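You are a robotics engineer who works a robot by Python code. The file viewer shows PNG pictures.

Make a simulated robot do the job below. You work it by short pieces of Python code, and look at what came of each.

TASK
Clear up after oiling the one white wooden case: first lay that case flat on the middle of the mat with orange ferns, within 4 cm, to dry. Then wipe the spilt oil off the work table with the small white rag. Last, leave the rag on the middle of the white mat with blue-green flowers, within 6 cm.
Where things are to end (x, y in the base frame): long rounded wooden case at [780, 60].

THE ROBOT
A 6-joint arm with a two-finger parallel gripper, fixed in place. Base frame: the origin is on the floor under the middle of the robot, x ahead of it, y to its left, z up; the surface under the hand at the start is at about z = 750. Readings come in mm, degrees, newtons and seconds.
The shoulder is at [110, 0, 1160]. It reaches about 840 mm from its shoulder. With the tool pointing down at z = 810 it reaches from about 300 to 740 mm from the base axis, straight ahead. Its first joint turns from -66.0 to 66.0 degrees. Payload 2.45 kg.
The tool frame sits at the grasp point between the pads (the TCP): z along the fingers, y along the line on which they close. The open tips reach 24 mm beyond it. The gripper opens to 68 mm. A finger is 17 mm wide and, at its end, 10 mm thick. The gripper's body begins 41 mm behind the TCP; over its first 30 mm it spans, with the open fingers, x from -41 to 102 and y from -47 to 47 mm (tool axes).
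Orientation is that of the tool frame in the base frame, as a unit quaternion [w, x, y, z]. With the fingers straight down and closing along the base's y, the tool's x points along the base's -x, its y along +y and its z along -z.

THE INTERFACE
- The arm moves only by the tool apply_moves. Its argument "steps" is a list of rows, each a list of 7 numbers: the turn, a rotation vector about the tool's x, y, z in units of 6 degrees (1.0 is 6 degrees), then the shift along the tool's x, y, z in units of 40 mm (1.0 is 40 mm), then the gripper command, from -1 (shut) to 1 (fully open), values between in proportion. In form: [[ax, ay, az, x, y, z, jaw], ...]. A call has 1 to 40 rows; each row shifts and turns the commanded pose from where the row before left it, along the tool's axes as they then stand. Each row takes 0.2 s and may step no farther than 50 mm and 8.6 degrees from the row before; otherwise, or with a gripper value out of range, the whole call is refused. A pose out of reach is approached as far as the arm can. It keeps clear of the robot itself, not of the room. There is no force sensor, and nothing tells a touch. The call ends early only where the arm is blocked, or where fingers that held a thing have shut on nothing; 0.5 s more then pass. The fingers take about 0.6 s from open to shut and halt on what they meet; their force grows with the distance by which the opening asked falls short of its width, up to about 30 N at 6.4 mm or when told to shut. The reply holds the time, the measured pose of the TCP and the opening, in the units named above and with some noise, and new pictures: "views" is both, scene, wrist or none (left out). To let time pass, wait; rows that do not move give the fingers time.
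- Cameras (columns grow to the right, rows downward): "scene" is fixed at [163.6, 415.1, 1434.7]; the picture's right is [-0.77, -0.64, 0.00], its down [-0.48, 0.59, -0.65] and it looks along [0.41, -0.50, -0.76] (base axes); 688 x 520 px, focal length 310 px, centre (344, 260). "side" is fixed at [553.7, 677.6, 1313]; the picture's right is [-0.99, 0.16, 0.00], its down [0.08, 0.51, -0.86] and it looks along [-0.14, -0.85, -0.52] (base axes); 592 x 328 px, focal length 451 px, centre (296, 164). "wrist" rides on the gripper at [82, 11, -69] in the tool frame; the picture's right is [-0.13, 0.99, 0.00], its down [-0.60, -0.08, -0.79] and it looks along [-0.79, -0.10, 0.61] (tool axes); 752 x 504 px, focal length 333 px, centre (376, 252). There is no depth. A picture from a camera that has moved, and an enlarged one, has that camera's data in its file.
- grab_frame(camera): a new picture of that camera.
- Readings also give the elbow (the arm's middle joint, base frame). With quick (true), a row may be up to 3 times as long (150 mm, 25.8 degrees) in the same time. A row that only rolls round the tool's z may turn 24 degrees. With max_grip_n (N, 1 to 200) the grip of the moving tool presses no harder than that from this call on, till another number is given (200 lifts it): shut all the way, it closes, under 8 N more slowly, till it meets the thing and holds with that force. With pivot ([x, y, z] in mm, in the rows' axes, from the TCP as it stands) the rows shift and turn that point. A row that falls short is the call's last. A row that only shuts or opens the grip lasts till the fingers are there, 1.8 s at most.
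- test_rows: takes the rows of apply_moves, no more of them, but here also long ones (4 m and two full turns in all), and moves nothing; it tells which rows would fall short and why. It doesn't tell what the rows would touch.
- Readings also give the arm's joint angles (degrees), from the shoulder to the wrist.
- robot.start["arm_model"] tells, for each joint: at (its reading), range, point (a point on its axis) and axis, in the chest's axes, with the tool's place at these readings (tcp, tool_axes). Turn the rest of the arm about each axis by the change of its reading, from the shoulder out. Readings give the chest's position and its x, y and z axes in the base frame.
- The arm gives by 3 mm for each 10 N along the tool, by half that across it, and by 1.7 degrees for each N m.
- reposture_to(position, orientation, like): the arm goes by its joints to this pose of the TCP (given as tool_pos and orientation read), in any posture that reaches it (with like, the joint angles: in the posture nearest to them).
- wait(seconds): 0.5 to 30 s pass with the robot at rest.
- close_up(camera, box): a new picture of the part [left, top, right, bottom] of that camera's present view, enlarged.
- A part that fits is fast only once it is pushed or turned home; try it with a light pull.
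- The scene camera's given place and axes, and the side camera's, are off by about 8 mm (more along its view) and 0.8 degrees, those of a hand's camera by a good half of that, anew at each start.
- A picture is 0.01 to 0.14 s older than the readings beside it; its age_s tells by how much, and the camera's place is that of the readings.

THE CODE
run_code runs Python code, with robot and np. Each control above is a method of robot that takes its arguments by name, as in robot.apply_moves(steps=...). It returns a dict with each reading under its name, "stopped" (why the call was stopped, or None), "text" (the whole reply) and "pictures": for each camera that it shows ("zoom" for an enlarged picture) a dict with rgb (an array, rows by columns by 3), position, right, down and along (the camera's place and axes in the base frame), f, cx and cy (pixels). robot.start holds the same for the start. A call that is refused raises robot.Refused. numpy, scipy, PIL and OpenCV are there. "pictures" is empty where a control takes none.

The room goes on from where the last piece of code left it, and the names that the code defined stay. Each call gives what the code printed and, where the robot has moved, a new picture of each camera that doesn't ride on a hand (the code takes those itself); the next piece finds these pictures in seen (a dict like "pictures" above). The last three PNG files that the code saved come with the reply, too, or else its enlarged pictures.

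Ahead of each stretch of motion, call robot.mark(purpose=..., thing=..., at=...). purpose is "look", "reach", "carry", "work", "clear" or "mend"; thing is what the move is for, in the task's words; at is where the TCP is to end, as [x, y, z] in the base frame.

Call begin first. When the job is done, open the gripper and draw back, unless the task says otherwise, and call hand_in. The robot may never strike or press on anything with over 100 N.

Request:
begin()

```text
The code runs in /workdir/runs/start0.
time: 0.0
tool_pos: [378.2, 215.6, 985.4]
orientation: [0.0, 0.0, 1.0, 0.001]
finger_gap: 67.9
joint angles: [-38.8, 22.0, 0.0, 127.4, 0.0, 30.6, 38.8]
elbow: [224.2, 90.3, 1442.8]
chest position: [109.6, 0.2, 1160.5]
chest axes: [[1.0, -0.0002, 0.0], [0.0002, 1.0, 0.0], [0.0, 0.0, 1.0]]
at 0 s; pictures: scene, side
```

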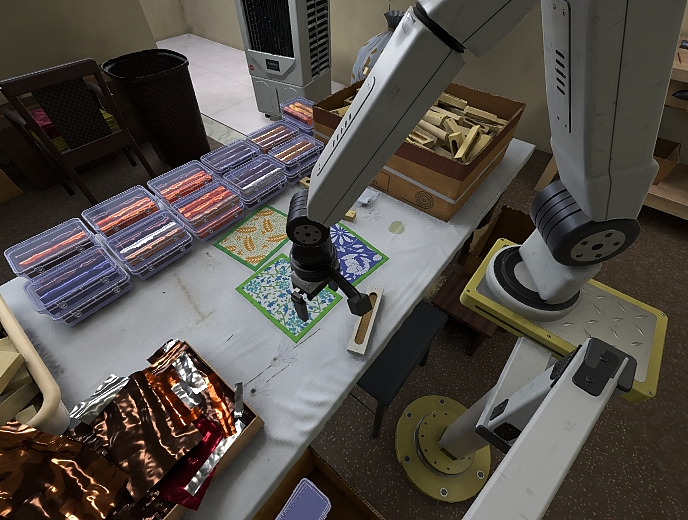

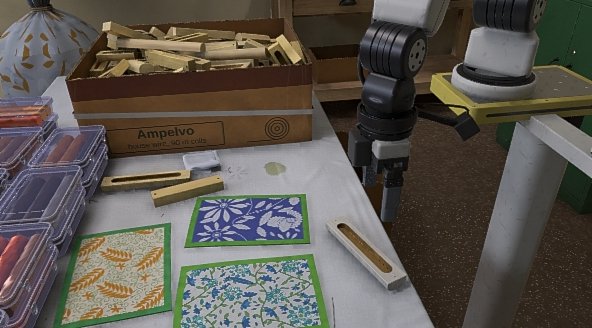

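```python
print(robot.start.keys())
for k,v in robot.start.items():
    if k!='pictures': print(k, v)
for k,v in robot.start['pictures'].items():
    print(k, {a:b for a,b in v.items() if a!='rgb'})
from PIL import Image
z1=robot.close_up(camera='side', box=[300,195,440,305])
z2=robot.close_up(camera='side', box=[90,130,320,220])
z3=robot.close_up(camera='scene', box=[320,270,410,370])
```

```text
dict_keys(['stopped', 'text', 'time', 'tool_pos', 'orientation', 'finger_gap', 'joint angles', 'elbow', 'chest position', 'chest axes', 'pictures', 'arm_model'])
stopped None
text time: 0.0
tool_pos: [378.2, 215.6, 985.4]
orientation: [0.0, 0.0, 1.0, 0.001]
finger_gap: 67.9
joint angles: [-38.8, 22.0, 0.0, 127.4, 0.0, 30.6, 38.8]
elbow: [224.2, 90.3, 1442.8]
chest position: [109.6, 0.2, 1160.5]
chest axes: [[1.0, -0.0002, 0.0], [0.0002, 1.0, 0.0], [0.0, 0.0, 1.0]]
time 0.0
tool_pos [378.2, 215.6, 985.4]
orientation [0.0, 0.0, 1.0, 0.001]
finger_gap 67.9
joint angles [-38.8, 22.0, 0.0, 127.4, 0.0, 30.6, 38.8]
elbow [224.2, 90.3, 1442.8]
chest position [109.6, 0.2, 1160.5]
chest axes [[1.0, -0.0002, 0.0], [0.0002, 1.0, 0.0], [0.0, 0.0, 1.0]]
arm_model {'at': [-38.82, 21.95, 0.0, 127.42, 0.04, 30.57, 38.79], 'range': [[-64.0, 64.0], [-18.0, 155.0], [0.0, 0.0], [2.0, 147.0], [-164.0, 164.0], [-115.0, 115.0], [-172.0, 172.0]], 'point': [[0.0, 0.0, -118.0], [0.0, 0.0, 0.0], [27.7, 22.3, 88.2], [113.0, 90.9, 283.1], [175.8, 141.4, 203.2], [268.4, 216.0, 2.4], [268.5, 216.1, -63.6]], 'axis': [[0.0, 0.0, -1.0], [-0.6269, 0.7791, 0.0], [0.0, 0.0, 0.0], [-0.6269, 0.7791, 0.0], [0.397, 0.3194, -0.8605], [-0.6265, 0.7794, 0.0003], [0.0006, 0.0009, -1.0]], 'slides': [False, False, False, False, False, False, False], 'tcp': [268.5, 216.2, -174.6], 'tool_axes': [[-1.0, 0.0001, -0.0006], [0.0001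, 1.0, 0.0009], [0.0006, 0.0009, -1.0]]}
scene {'position': array([ 163.6,  415.1, 1434.7]), 'right': array([-0.7717, -0.636 ,  0.    ]), 'down': array([-0.4842,  0.5875, -0.6483]), 'along': array([ 0.4123, -0.5003, -0.7614]), 'f': 310.5, 'cx': 344.0, 'cy': 260.0, 'age_s': 0.018}
wrist {'position': array([ 295.3,  227.7, 1054.3]), 'right': array([0.1292, 0.9916, 0.    ]), 'down': array([ 0.6033, -0.0786,  0.7936]), 'along': array([ 0.787 , -0.1025, -0.6084]), 'f': 333.3, 'cx': 376.0, 'cy': 252.0, 'age_s': 0.046}
side {'position': array([ 553.7,  677.6, 1313. ]), 'right': array([-0.9873,  0.1591,  0.    ]), 'down': array([ 0.0822,  0.5103, -0.8561]), 'along': array([-0.1362, -0.8451, -0.5169]), 'f': 450.6, 'cx': 296.0, 'cy': 164.0, 'age_s': 0.075}
at 0 s; pictures: 002_zoom.png, 003_zoom.png, 004_zoom.png
```

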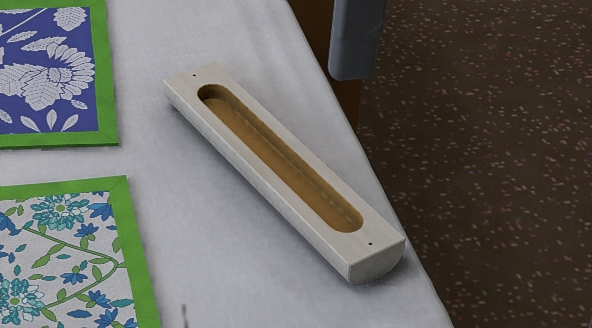

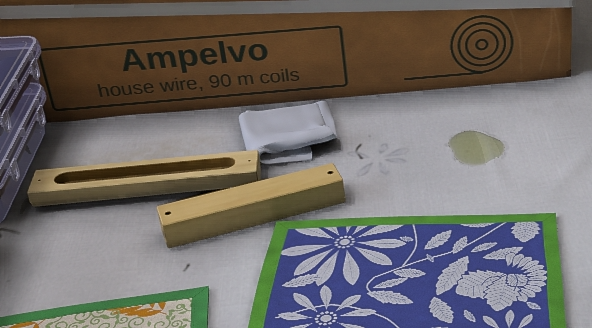

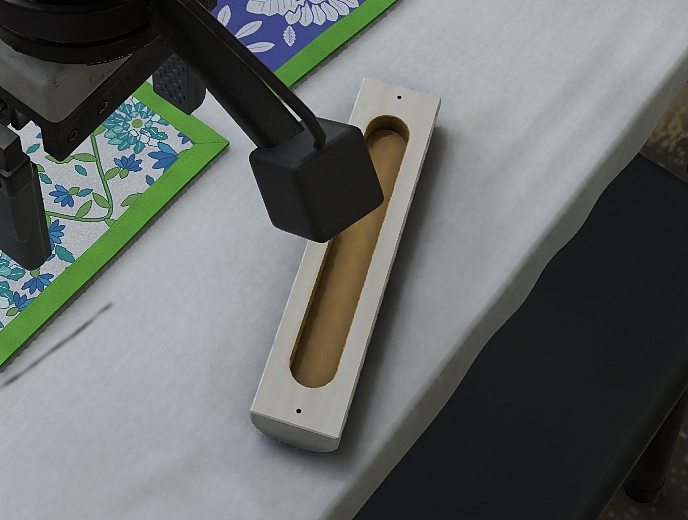

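```python
S=robot.start['pictures']
w=robot.grab_frame(camera='wrist')
print(w['pictures'].keys())
W0=w['pictures']['wrist']
Image.fromarray(W0['rgb']).save('w0.png')
Z1=z1['pictures']['zoom'];Z2=z2['pictures']['zoom'];Z3=z3['pictures']['zoom']
for z in (Z1,Z2,Z3): print({a:b for a,b in z.items() if a!='rgb'}, z['rgb'].shape)
Z4=robot.close_up(camera='scene', box=[320,170,430,250])['pictures']['zoom']
Image.fromarray(Z4['rgb']).save('z4.png')
Z5=robot.close_up(camera='scene', box=[200,190,400,350])['pictures']['zoom']
Image.fromarray(Z5['rgb']).save('z5.png')
```

```text
dict_keys(['wrist'])
{'position': array([ 553.7,  677.6, 1313. ]), 'right': array([-0.9873,  0.1591,  0.    ]), 'down': array([ 0.0822,  0.5103, -0.8561]), 'along': array([-0.1362, -0.8451, -0.5169]), 'f': 1343.6, 'cx': 75.3, 'cy': -92.4, 'age_s': 0.075} (328, 592, 3)
{'position': array([ 553.7,  677.6, 1313. ]), 'right': array([-0.9873,  0.1591,  0.    ]), 'down': array([ 0.0822,  0.5103, -0.8561]), 'along': array([-0.1362, -0.8451, -0.5169]), 'f': 1159.8, 'cx': 530.2, 'cy': 135.7, 'age_s': 0.075} (328, 592, 3)
{'position': array([ 163.6,  415.1, 1434.7]), 'right': array([-0.7717, -0.636 ,  0.    ]), 'down': array([-0.4842,  0.5875, -0.6483]), 'along': array([ 0.4123, -0.5003, -0.7614]), 'f': 1614.6, 'cx': 234.8, 'cy': -52.0, 'age_s': 0.018} (520, 688, 3)
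at 0 s; pictures: w0.png, z4.png, z5.png
```

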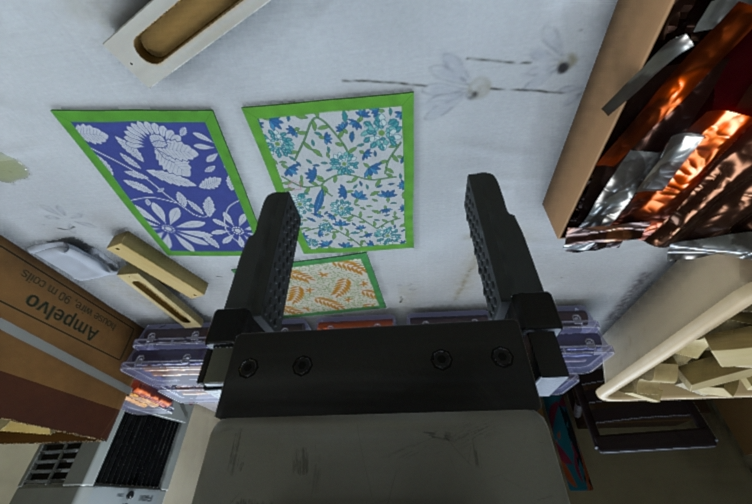

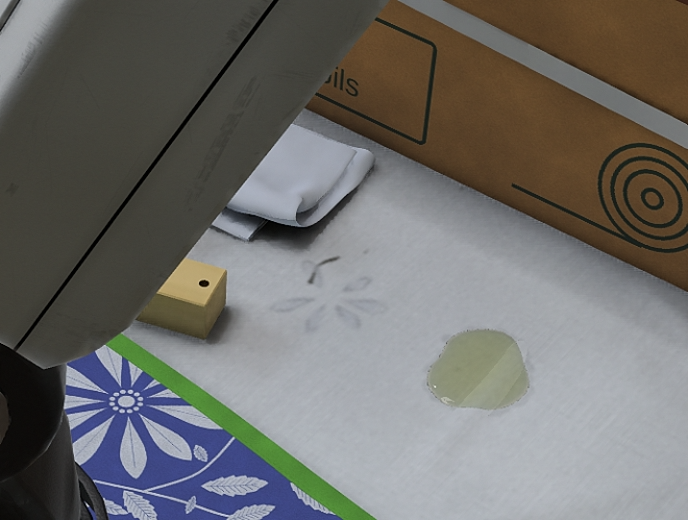

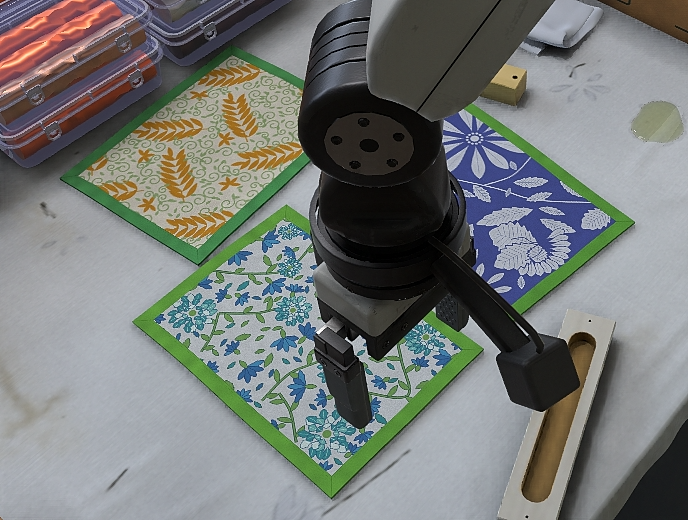

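```python
def ray(c,u,v):
    d=c['along']+c['right']*(u-c['cx'])/c['f']+c['down']*(v-c['cy'])/c['f']
    return np.array(c['position'],float), d/np.linalg.norm(d)
def onz(c,u,v,z=750):
    p,d=ray(c,u,v); return p+d*(z-p[2])/d[2]
def proj(c,P):
    q=np.array(P,float)-c['position']; a=q@c['along']
    return np.array([c['cx']+c['f']*(q@c['right'])/a, c['cy']+c['f']*(q@c['down'])/a])
def tri(*obs):
    A=np.zeros((3,3));b=np.zeros(3);R=[]
    for c,u,v in obs:
        p,d=ray(c,u,v);M=np.eye(3)-np.outer(d,d);A+=M;b+=M@p;R.append((M,p))
    X=np.linalg.solve(A,b)
    return X.round(1),[round(float(np.linalg.norm(M@(X-p))),1) for M,p in R]
np.set_printoptions(precision=1,suppress=True)
print('hole near',tri((Z1,371,243.5),(Z3,298.5,411)))
print('hole far',tri((Z1,194,74.5),(Z3,399,97.5),(W0,132,53)))
print('corners')
print(tri((Z1,164,78),(Z3,364,78)))
print(tri((Z1,215,62),(Z3,440,97)))
print(tri((Z1,349,265),(Z3,251,411)))
print(tri((Z1,405,239),(Z3,340,437)))
print('white mat corner near',tri((Z1,126,176),(Z3,229,143),(W0,243,107)))
print('blue mat corner',tri((Z2,555,213),(Z5,635,222),(W0,52,109)))
print('oil',tri((Z2,476,147),(Z4,478,369)))
Z6=robot.close_up(camera='side', box=[40,190,340,328])['pictures']['zoom']
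Image.fromarray(Z6['rgb']).resize((1184,656),Image.LANCZOS).save('z6.png')
Z7=robot.close_up(camera='side', box=[150,135,250,190])['pictures']['zoom']
Image.fromarray(Z7['rgb']).resize((1184,656),Image.LANCZOS).save('z7.png')
Z8=robot.close_up(camera='wrist', box=[0,200,150,300])['pictures']['zoom']
Image.fromarray(Z8['rgb']).save('z8.png')
```

```text
hole near (array([321.2, 182.5, 794.5]), [9.9, 9.9])
hole far (array([379.2,  31.5, 794.8]), [6.3, 13.9, 7.7])
corners
(array([400. ,  30.2, 797.7]), [9.9, 9.9])
(array([364.9,  16.8, 796.8]), [11.1, 11.1])
(array([337.1, 194.3, 792.9]), [9.6, 9.6])
(array([301.4, 180.1, 792.6]), [10.2, 10.2])
white mat corner near (array([435. ,  90.2, 775.5]), [9.4, 11.2, 1.9])
blue mat corner (array([416.4, -87.7, 775.3]), [7.7, 14.4, 8.0])
oil (array([ 467.6, -202.4,  780. ]), [12.1, 12.1])
at 0 s; pictures: z6.png, z7.png, z8.png
```

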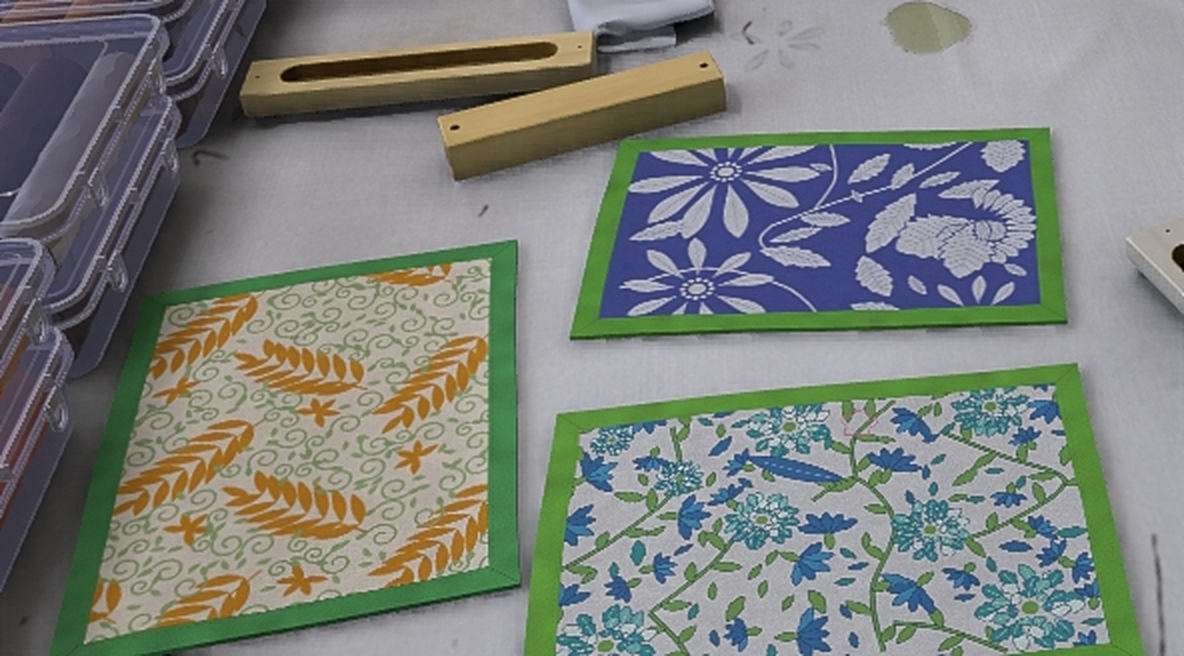

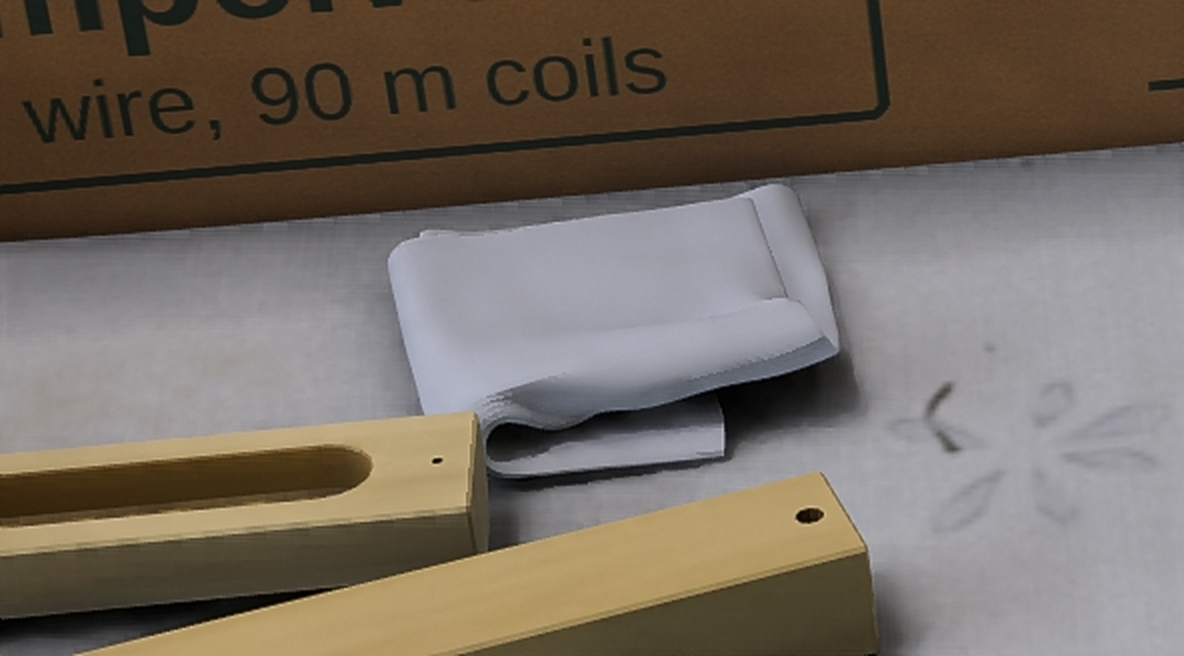

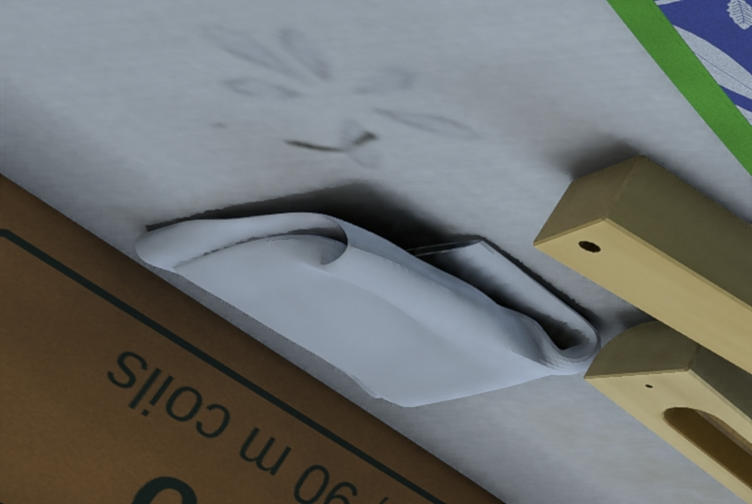

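```python
import cv2
SZ={'scene':(688,520),'side':(592,328),'wrist':(752,504)}
def hires(cam,k=3,region=None):
    Wd,H=SZ[cam]
    base=robot.grab_frame(camera=cam)['pictures'][cam]
    out=cv2.resize(base['rgb'],(Wd*k,H*k),interpolation=cv2.INTER_CUBIC)
    C=dict(base); C['f']=base['f']*k; C['cx']=base['cx']*k; C['cy']=base['cy']*k
    l,t,r,b=region or (0,0,Wd,H)
    w,h=Wd//k,H//k
    xs=np.linspace(l,max(l,r-w),max(1,int(np.ceil((r-l)/(w-2))))).astype(int); ys=np.linspace(t,max(t,b-h),max(1,int(np.ceil((b-t)/(h-2))))).astype(int)
    for x in xs:
        for y in ys:
            z=robot.close_up(camera=cam,box=[int(x),int(y),int(min(Wd,x+w)),int(min(H,y+h))])['pictures']['zoom']
            s=C['f']/z['f']
            # continuous coords: pixel i covers [i,i+1]
            M=np.array([[s,0,C['cx']-s*z['cx']+0.5*s-0.5],[0,s,C['cy']-s*z['cy']+0.5*s-0.5]])
            im=cv2.warpAffine(z['rgb'],M,(Wd*k,H*k),flags=cv2.INTER_LINEAR)
            m=cv2.warpAffine(np.full(z['rgb'].shape[:2],255,np.uint8),M,(Wd*k,H*k))==255
            out[m]=im[m]
    C['rgb']=out; C['name']=cam
    return C
def ortho(c,x0,x1,y0,y1,z=750,res=0.5):
    # image up = +x, image right = -y
    xs=np.arange(x1,x0,-res); ys=np.arange(y1,y0,-res)
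    X,Y=np.meshgrid(xs,ys,indexing='ij')
    Q=np.stack([X,Y,np.full_like(X,z,dtype=float)],-1)-c['position']
    a=Q@c['along']; a[a<1]=1e-3
    u=c['cx']+c['f']*(Q@c['right'])/a-0.5; v=c['cy']+c['f']*(Q@c['down'])/a-0.5
    return cv2.remap(c['rgb'],u.astype(np.float32),v.astype(np.float32),cv2.INTER_LINEAR)
H0={c:hires(c,3) for c in ('scene','side','wrist')}
O={c:ortho(H0[c],250,950,-400,400,750,0.8) for c in H0}
for c in O: Image.fromarray(O[c]).save(f'o_{c}.png')
```

```text
at 0 s; pictures: o_scene.png, o_side.png, o_wrist.png
```

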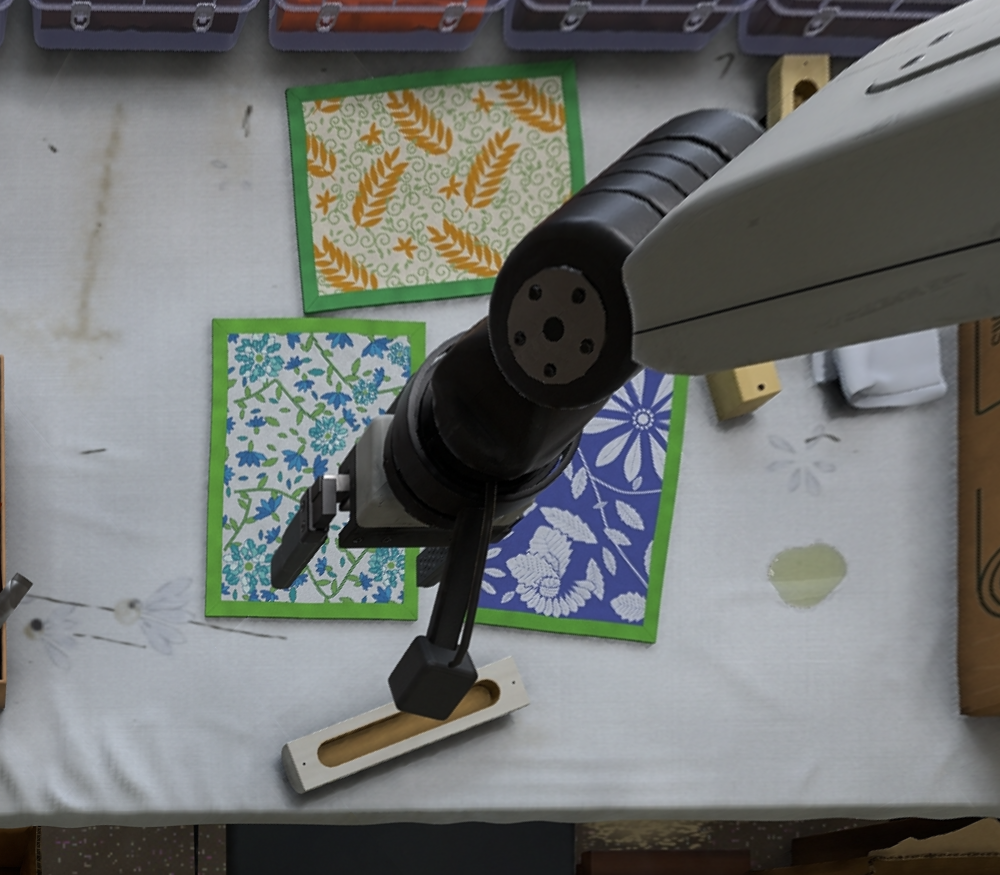

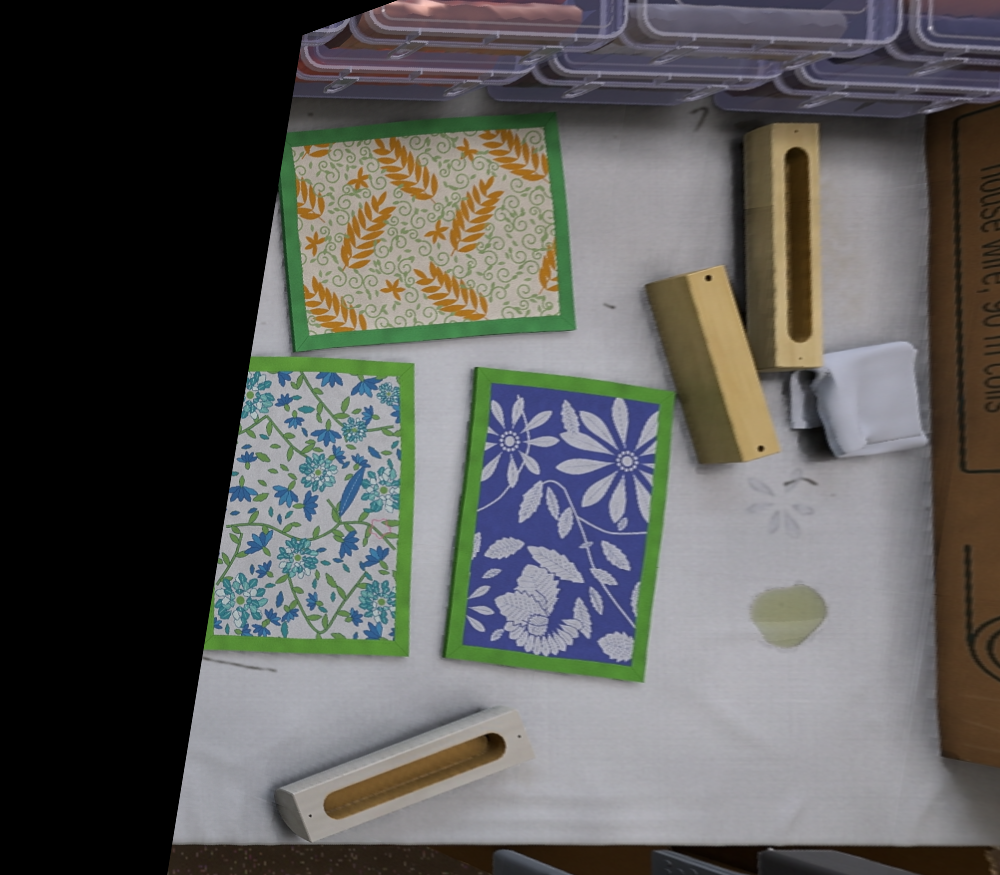

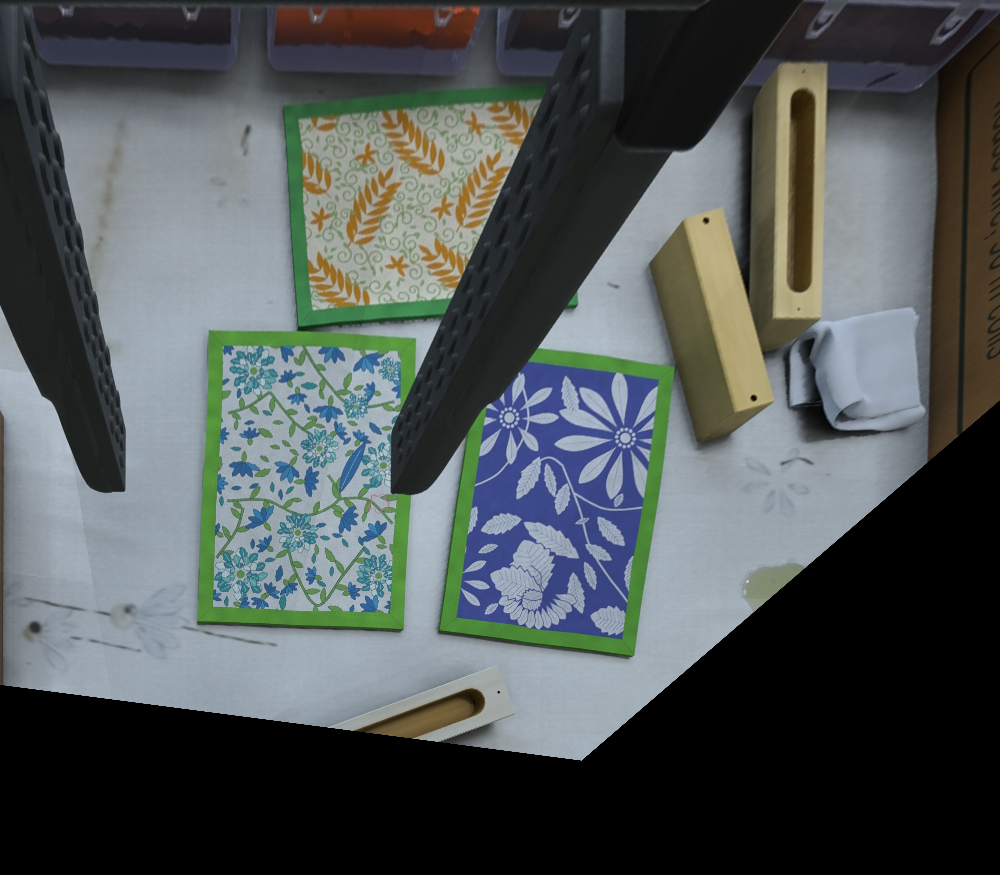

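```python
from scipy.spatial.transform import Rotation as Rot
from scipy.optimize import least_squares
def matches(ca,cb,x0=250,x1=950,y0=-400,y1=400,z=750,res=0.6,maxd=60):
    A=ortho(ca,x0,x1,y0,y1,z,res);B=ortho(cb,x0,x1,y0,y1,z,res)
    s=cv2.SIFT_create(contrastThreshold=0.02)
    ka,da=s.detectAndCompute(cv2.cvtColor(A,cv2.COLOR_RGB2GRAY),None);kb,db=s.detectAndCompute(cv2.cvtColor(B,cv2.COLOR_RGB2GRAY),None)
    m=cv2.BFMatcher().knnMatch(da,db,k=2)
    g=[(ka[a.queryIdx].pt,kb[a.trainIdx].pt) for a,b in m if a.distance<0.75*b.distance]
    g=np.array([x for x in g if np.linalg.norm(np.subtract(*x))*res<maxd])
    Hm,inl=cv2.findHomography(g[:,0],g[:,1],cv2.RANSAC,2.0)
    g=g[inl.ravel()==1]
    def back(c,p): return np.array([proj(c,[x1-q[1]*res,y1-q[0]*res,z]) for q in p])
    return back(ca,g[:,0]),back(cb,g[:,1])
MM={}
for a,b in (('scene','side'),('scene','wrist'),('side','wrist')):
    MM[a,b]=matches(H0[a],H0[b]); print(a,b,len(MM[a,b][0]))
Zf1=robot.close_up(camera='side', box=[335,110,480,230])['pictures']['zoom']
Zf2=robot.close_up(camera='scene', box=[280,265,380,330])['pictures']['zoom']
Image.fromarray(Zf1['rgb']).resize((1184,656),Image.LANCZOS).save('f1.png')
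Image.fromarray(Zf2['rgb']).resize((1376,1040),Image.LANCZOS).save('f2.png')
Image.fromarray(H0['wrist']['rgb'][450:1300,550:1750]).save('f3.png')
```

```text
scene side 1280
scene wrist 1305
side wrist 1649
at 0 s; pictures: f1.png, f2.png, f3.png
```

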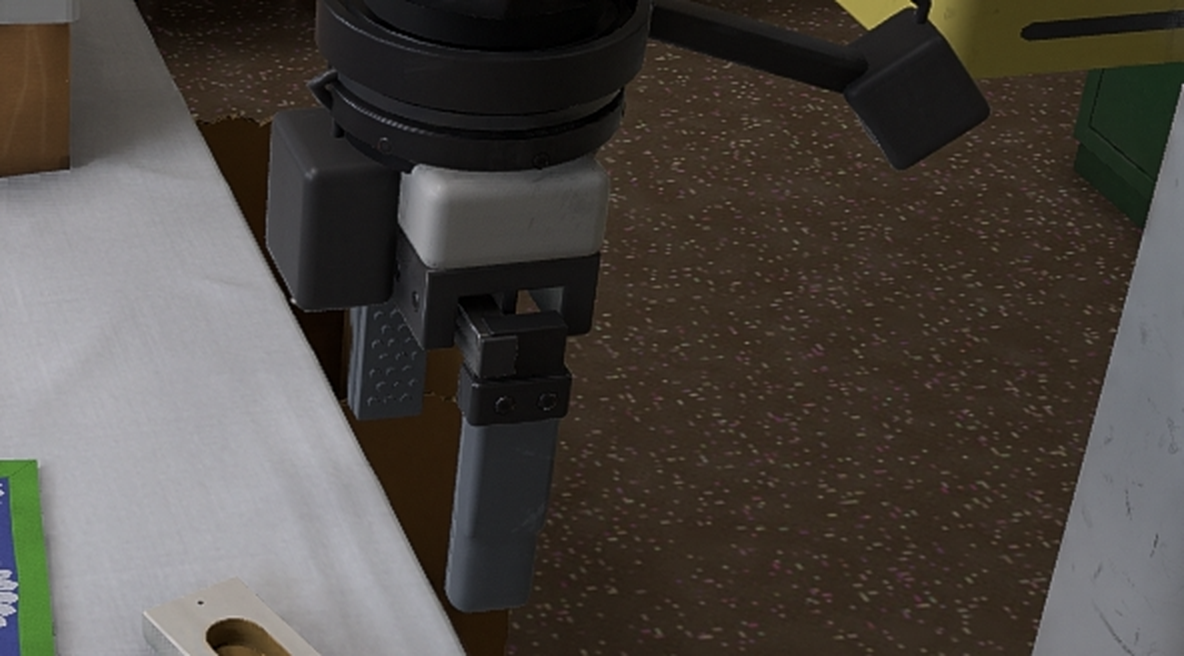

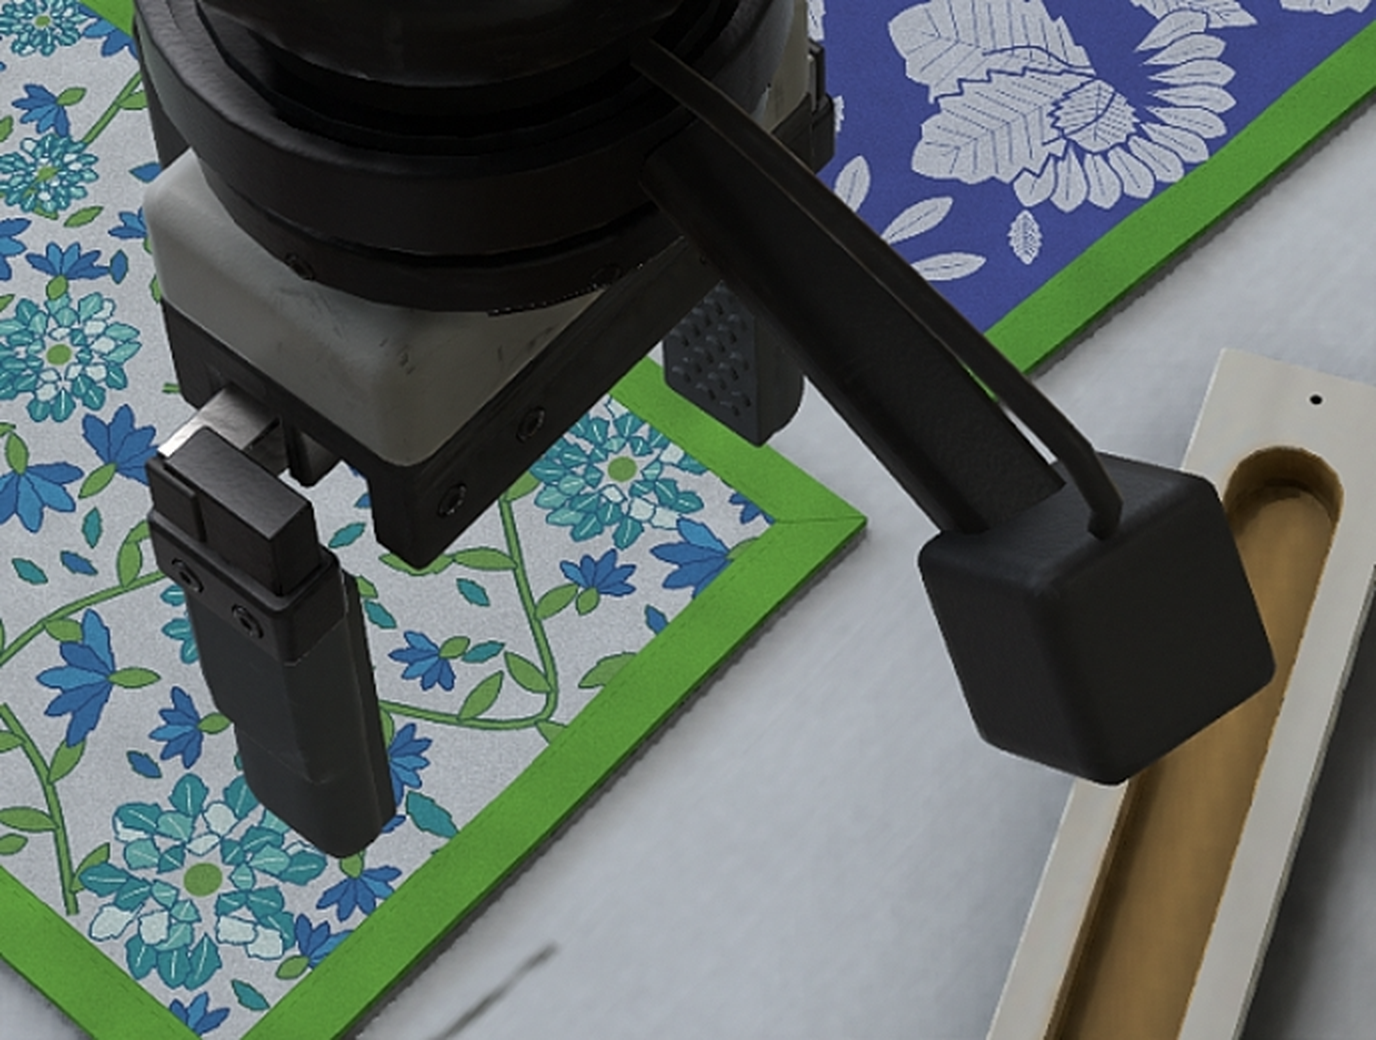

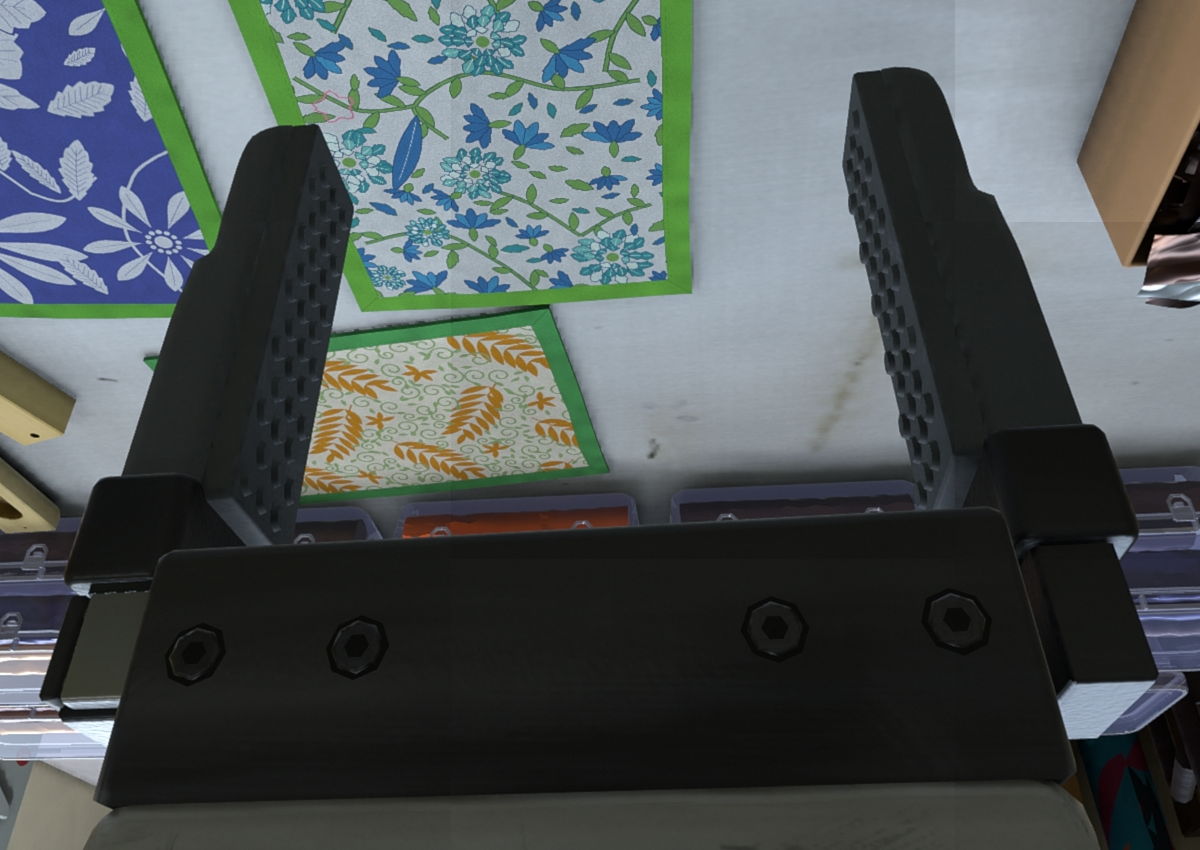

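```python
def Rq(q): return Rot.from_quat([q[1],q[2],q[3],q[0]]).as_matrix()
def pose(r): return np.array(r['tool_pos'],float), Rq(r['orientation'])
rs=[robot.grab_frame(camera='wrist') for _ in range(6)]
print([r.get('tool_pos') for r in rs],[r.get('orientation') for r in rs])
print([r['pictures']['wrist']['position'] for r in rs])
P0,R0=pose(robot.start)
def corr(c,p,Rt=None):
    c=dict(c)
    B=np.stack([c['right'],c['down'],c['along']],1)
    u,_,vt=np.linalg.svd(B);B=u@vt
    c['position']=np.array(c['position'])+B@p[:3]
    B2=B@Rot.from_rotvec(np.radians(p[3:6])).as_matrix()
    c['right'],c['down'],c['along']=B2.T
    return c
def onzN(c,uv,z):
    d=c['along']+np.outer((uv[:,0]-c['cx'])/c['f'],c['right'])+np.outer((uv[:,1]-c['cy'])/c['f'],c['down'])
    return c['position']+d*((z-c['position'][2])/d[:,2])[:,None]
known=[('wrist',H0['wrist'],P0+R0@[8.5,-34,24],(868,575)),('wrist',H0['wrist'],P0+R0@[-8.5,-34,24],(903,658)),
('wrist',H0['wrist'],P0+R0@[8.5,34,24],(1404,524)),('wrist',H0['wrist'],P0+R0@[-8.5,34,24],(1393,613)),
('side',Zf1,P0+R0@[-8.5,-34,24],(357/2,419/2)),('side',Zf1,P0+R0@[8.5,-34,24],(421/2,416/2)),('side',Zf1,P0+R0@[0,42,23],(490/2,610/2)),
('scene',Zf2,P0+R0@[8.5,-34,24],(760/2,446/2)),('scene',Zf2,P0+R0@[-8.5,-34,24],(668/2,385/2))]
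IDX={'scene':0,'side':6,'wrist':12}
pairs=[(a,H0[a],b,H0[b],ua[::10],ub[::10]) for (a,b),(ua,ub) in MM.items()]
def resid(p,show=False):
    r=[]
    for a,ca,b,cb,ua,ub in pairs:
        e=(onzN(corr(ca,p[IDX[a]:]),ua,p[18])-onzN(corr(cb,p[IDX[b]:]),ub,p[18]))[:,:2]
        if show: print(a,b,np.sqrt((e**2).mean()))
        r+=list(e.ravel()/0.6*np.sqrt(20/len(e)))
    for n,c,X,uv in known:
        cc=corr(c,p[IDX[n]:]); e=(proj(cc,X)-uv)/cc['f']*((X-cc['position'])@cc['along'])
        if show: print(n,e)
        r+=list(e/0.8)
    for n,(sp,sa) in (('scene',(6,.6)),('side',(6,.6)),('wrist',(3.5,.35))):
        q=p[IDX[n]:IDX[n]+6]; r+=list(q[:3]/[sp,sp,sp*1.5])+list(q[3:]/sa)
    r.append((p[18]-752)/6)
    return np.array(r)
sol=least_squares(resid,np.r_[np.zeros(18),752]); CP=sol.x
np.set_printoptions(precision=2,suppress=True)
print(CP[:18].reshape(3,6),CP[18]); resid(CP,True)
print(np.sqrt(np.diag(np.linalg.inv(sol.jac.T@sol.jac))))
def K(c,n): return corr(c,CP[IDX[n]:])
a1,a3,aw=K(Z1,'side'),K(Z3,'scene'),K(W0,'wrist')
print('hole near',tri((a1,371,243.5),(a3,298.5,411)))
print('hole far',tri((a1,194,74.5),(a3,399,97.5),(aw,132,53)))
print(tri((a1,164,78),(a3,364,78)))
print(tri((a1,215,62),(a3,440,97)))
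print(tri((a1,349,265),(a3,251,411)))
print(tri((a1,405,239),(a3,340,437)))
```

```text
[None, None, None, None, None, None] [None, None, None, None, None, None]
[array([ 295.3,  227.7, 1054.3]), array([ 295.3,  227.7, 1054.3]), array([ 295.3,  227.7, 1054.3]), array([ 295.3,  227.7, 1054.3]), array([ 295.3,  227.7, 1054.3]), array([ 295.3,  227.7, 1054.3])]
[[ 1.3   7.16  8.05 -0.51  0.43  0.51]
 [ 0.17  0.53 12.33 -0.07 -0.6   0.8 ]
 [-2.34 -0.73 -9.43  0.31  0.15 -0.2 ]] 755.1359325304182
scene side 0.2894231072004352
scene wrist 0.2829464520910235
side wrist 0.29534672915018534
wrist [-0.35 -0.55]
wrist [0.25 0.36]
wrist [-0.3  -0.59]
wrist [-0.36  0.76]
side [-0.19  1.02]
side [0.36 0.02]
side [ 0.34 -1.27]
scene [0.15 0.61]
scene [-0.81 -0.26]
[1.94 1.95 3.84 0.18 0.2  0.19 2.52 1.64 4.46 0.13 0.23 0.15 0.62 0.5
 1.01 0.09 0.22 0.16 1.76]
hole near (array([321.7, 173.7, 775.4]), [0.0, 0.0])
hole far (array([379.3,  14.9, 772. ]), [2.9, 2.7, 5.4])
(array([400.9,  17.3, 776.7]), [0.5, 0.5])
(array([365.2,   3.2, 774.8]), [0.7, 0.7])
(array([337.8, 185.6, 774.3]), [0.2, 0.2])
(array([301.6, 171.2, 773. ]), [0.3, 0.3])
at 0 s; pictures: none, as the robot has not moved
```

```python
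from PIL import ImageDraw
HK={n:K(H0[n],n) for n in H0}
def grid(c,x0,x1,y0,y1,z,res,step=20):
    im=Image.fromarray(ortho(c,x0,x1,y0,y1,z,res));d=ImageDraw.Draw(im,'RGBA')
    for x in range(int(np.ceil(x0/step))*step,x1+1,step):
        d.line([(0,(x1-x)/res),(im.size[0],(x1-x)/res)],fill=(255,0,0,70));d.text((2,(x1-x)/res),str(x),fill=(255,0,0))
    for y in range(int(np.ceil(y0/step))*step,y1+1,step):
        d.line([((y1-y)/res,0),((y1-y)/res,im.size[1])],fill=(255,0,0,70));d.text(((y1-y)/res+2,2),str(y),fill=(255,0,0))
    return im
grid(HK['side'],260,960,-420,300,754,0.7,50).save('g1.png')
ims=[grid(HK[n],540,720,-380,-180,770,0.35) for n in HK]
im=Image.new('RGB',(sum(i.size[0] for i in ims),ims[0].size[1]))
for i,a in enumerate(ims): im.paste(a,(i*a.size[0],0))
im.save('g2.png')
Ze=robot.close_up(camera='side', box=[365,260,425,295])['pictures']['zoom']
Image.fromarray(Ze['rgb']).resize((1184,656),Image.LANCZOS).save('g3.png')
```

```text
at 0 s; pictures: g1.png, g2.png, g3.png
```

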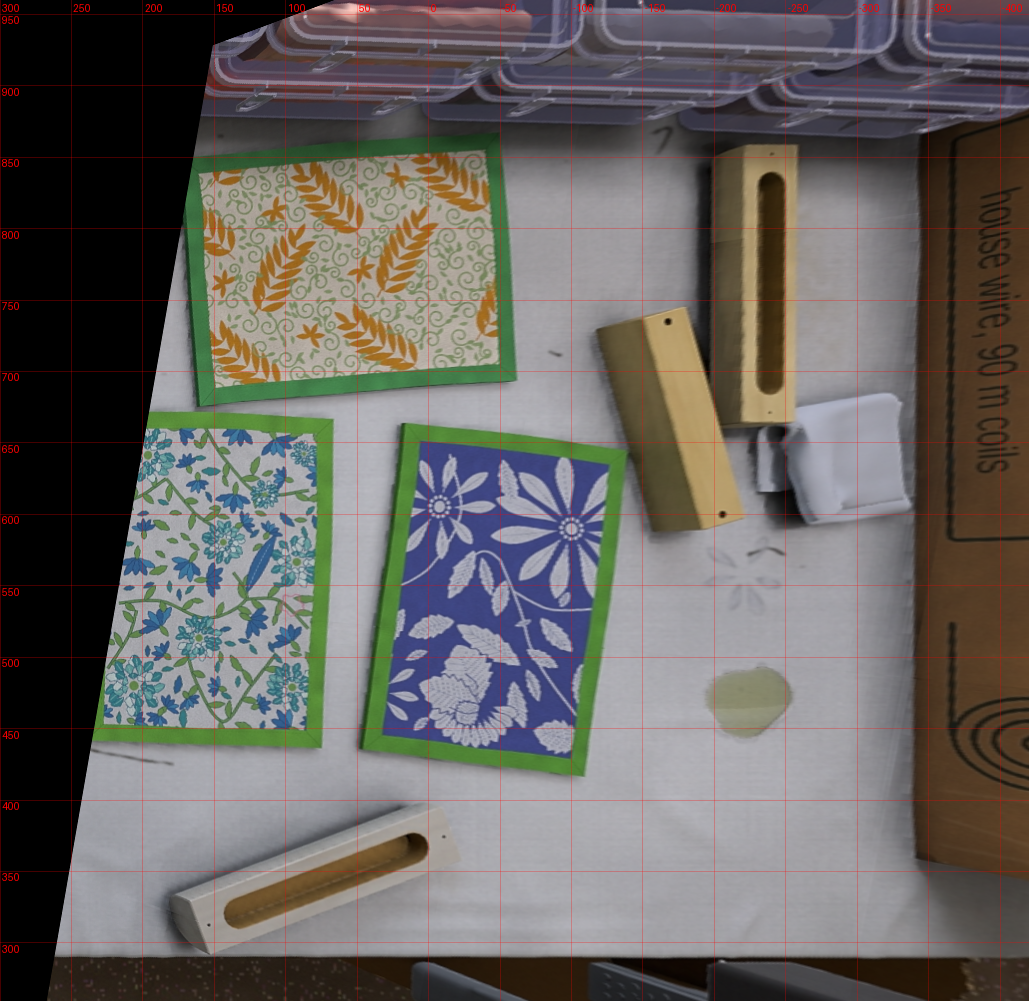

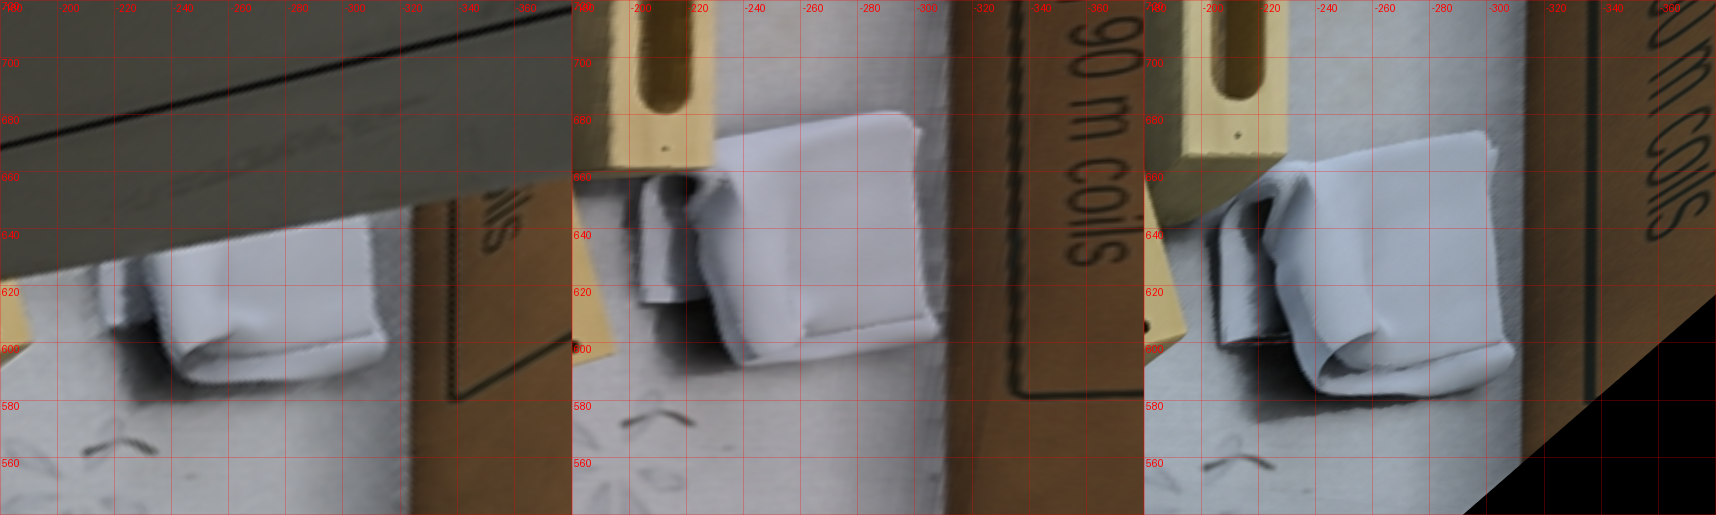

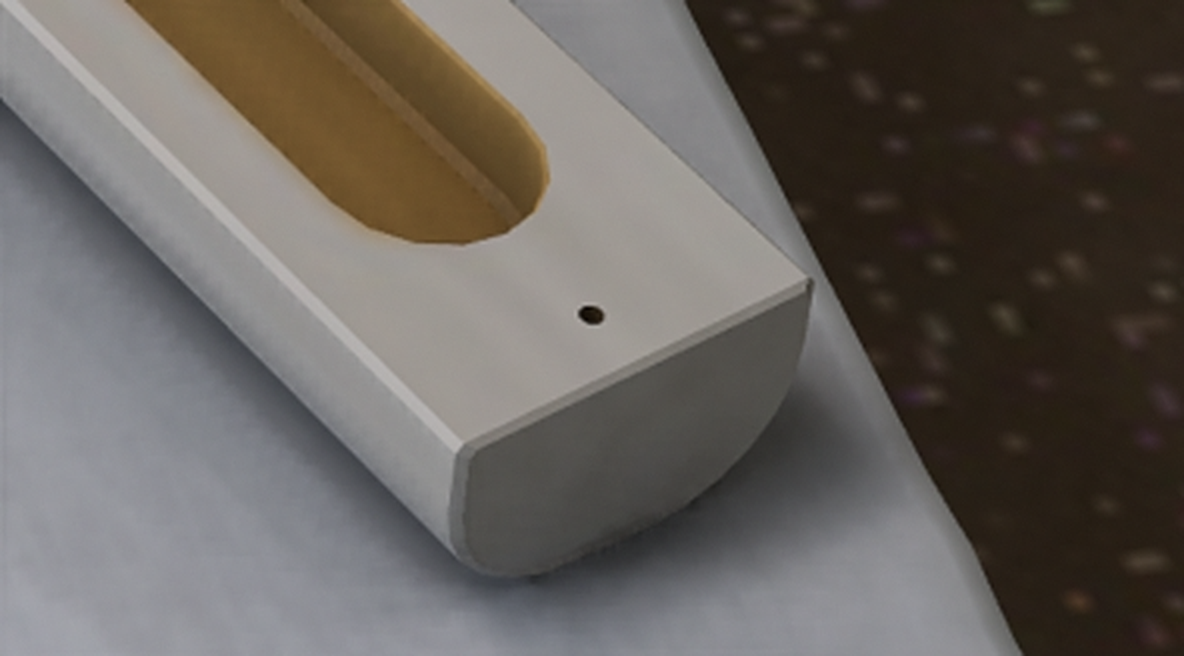

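```python
AM=robot.start['arm_model']; CH=np.array(robot.start['chest position'])
def fk(q):
    R=np.eye(3);t=np.zeros(3);pts=[]
    for i in range(7):
        a=np.array(AM['axis'][i]);p=np.array(AM['point'][i]);pts.append(R@p+t+CH)
        if np.linalg.norm(a)<.5: continue
        Ri=Rot.from_rotvec(a/np.linalg.norm(a)*np.radians(q[i]-AM['at'][i])).as_matrix()
        t=t+R@(p-Ri@p);R=R@Ri
    return R@AM['tcp']+t+CH, R@np.array(AM['tool_axes']).T, pts
def ik(P,R,q0):
    ii=[0,1,3,4,5,6]
    def f(x):
        q=np.zeros(7);q[ii]=x;p,r,_=fk(q)
        return np.r_[p-P,np.degrees(Rot.from_matrix(r.T@R).as_rotvec())*3,1e-3*(x-np.array(q0)[ii])]
    s=least_squares(f,np.array(q0)[ii]);q=np.zeros(7);q[ii]=s.x
    return q,np.linalg.norm(s.fun[:6])
def ori(psi,th=0,roll=0):
    d=np.array([np.cos(np.radians(psi)),np.sin(np.radians(psi)),0]);s,c=np.sin(np.radians(th)),np.cos(np.radians(th))
    z=s*d-c*np.array([0,0,1.]);x=c*d+s*np.array([0,0,1.])
    return np.stack([x,np.cross(z,x),z],1)@Rot.from_rotvec([np.radians(roll),0,0]).as_matrix()
def rows_from(P,R,path):
    rows=[]
    for p,r,j in path:
        rows.append([*(np.degrees(Rot.from_matrix(R.T@r).as_rotvec())/6),*(R.T@(p-P)/40),j]);P,R=p,r
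    return [[float(round(x,5)) for x in r] for r in rows]
from scipy.interpolate import PchipInterpolator
def spline(keys):
    # keys: (row index, x,y,z, psi, lean, roll, jaw); eased at both ends
    k=np.array(keys,float)
    kk=np.vstack([np.r_[k[0,0]-1,k[0,1:]],k,np.r_[k[-1,0]+1,k[-1,1:]]])
    f=PchipInterpolator(kk[:,0],kk[:,1:])
    return [(v[:3],ori(*v[3:6]),float(np.clip(v[6],-1,1))) for v in f(np.arange(k[0,0]+1,k[-1,0]+1))]
def check(P,R,path,q,every=2):
    rows=np.array(rows_from(P,R,path))
    print('n',len(rows),'max turn',np.linalg.norm(rows[:,:3],axis=1).max()*6,'max shift',np.linalg.norm(rows[:,3:6],axis=1).max()*40)
    for i,(p,r,j) in enumerate(path):
        q,e=ik(p,r,q)
        if i%every==0 or i==len(path)-1: print(i,p.round(0),q.round(0),round(e,1))
    return q
d0=np.array([np.cos(np.radians(290.6)),np.sin(np.radians(290.6))])
G=np.array([351.4,94.3])-6*d0
pre=G-25*d0
pa=spline([(0,*P0,180,0,0,1),(22,*pre,835,290.6,35,0,1)])
q=check(P0,R0,pa,robot.start['joint angles'])
pb=spline([(0,*pre,835,290.6,35,0,1),(6,*G,779,290.6,35,0,1)])
q=check(*pa[-1][:2],pb,q)
pc=spline([(0,*G,779,290.6,35,0,-1),(4,G[0]+8,G[1],830,291,35,0,-1),(20,770,64,825,328,35,0,-1),(26,775,63,781,328,35,0,-1)])
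q=check(*pb[-1][:2],pc,q)
print(robot.test_rows(steps=rows_from(P0,R0,pa+pb+pc[1::3]+pc[-1:]))['text'])
```

```text
n 22 max turn 7.887191823532632 max shift 12.26877811682973
0 [378. 215. 984.] [-39.  22.   0. 127.   0.  31.  38.] 0.0
2 [376. 211. 978.] [-38.  23.   0. 127.   2.  31.  31.] 0.0
4 [373. 203. 966.] [-37.  26.   0. 127.   3.  32.  19.] 0.0
6 [369. 194. 949.] [-36.  29.   0. 126.   3.  33.   7.] 0.0
8 [364. 182. 930.] [-36.  33.   0. 125.  -2.  35.  -3.] 0.0
10 [359. 169. 910.] [-37.  37.   0. 124.  -9.  36. -10.] 0.0
12 [354. 157. 890.] [-39.  42.   0. 124. -19.  36. -13.] 0.0
14 [350. 145. 871.] [-42.  45.   0. 124. -32.  35. -12.] 0.0
16 [345. 135. 855.] [-45.  49.   0. 126. -45.  34.  -8.] 0.0
18 [342. 128. 843.] [-47.  52.   0. 127. -56.  34.  -2.] 0.0
20 [341. 124. 836.] [-48.  54.   0. 127. -63.  34.   2.] 0.0
21 [340. 123. 835.] [-48.  54.   0. 128. -64.  34.   2.] 0.0
n 6 max turn 0.0 max shift 14.764005727444026
0 [341. 122. 831.] [-48.  55.   0. 127. -65.  34.   3.] 0.0
2 [345. 112. 807.] [-46.  60.   0. 125. -71.  33.   8.] 0.0
4 [349. 102. 783.] [-44.  64.   0. 123. -77.  33.  12.] 0.0
5 [349. 100. 779.] [-44.  65.   0. 123. -78.  33.  13.] 0.0
n 26 max turn 3.4158432322927235 max shift 37.56105452619774
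0 [350. 100. 787.] [-44.  64.   0. 124. -77.  33.  12.] 0.0
2 [354. 100. 822.] [-43.  57.   0. 127. -73.  34.   7.] 0.0
4 [365. 100. 830.] [-42.  55.   0. 127. -73.  34.   4.] 0.0
6 [401.  97. 830.] [-37.  55.   0. 124. -76.  35.  -2.] 0.0
8 [459.  92. 830.] [-31.  56.   0. 117. -79.  36. -12.] 0.0
10 [530.  86. 829.] [-25.  59.   0. 107. -81.  35. -25.] 0.0
12 [604.  79. 829.] [-20.  63.   0.  95. -79.  32. -41.] 0.0
14 [674.  73. 828.] [-16.  68.   0.  81. -72.  30. -59.] 0.0
16 [731.  68. 827.] [-13.  74.   0.  66. -62.  29. -78.] 0.0
18 [764.  65. 826.] [-12.  79.   0.  55. -54.  30. -92.] 0.0
20 [771.  64. 821.] [-12.  81.   0.  52. -52.  30. -95.] 0.0
22 [774.  63. 802.] [-11.  85.   0.  48. -51.  30. -95.] 0.0
24 [775.  63. 784.] [-11.  89.   0.  43. -50.  31. -96.] 0.0
25 [775.  63. 781.] [-11.  89.   0.  43. -50.  31. -96.] 0.0
every row is in reach
at 0 s; pictures: scene, side
```

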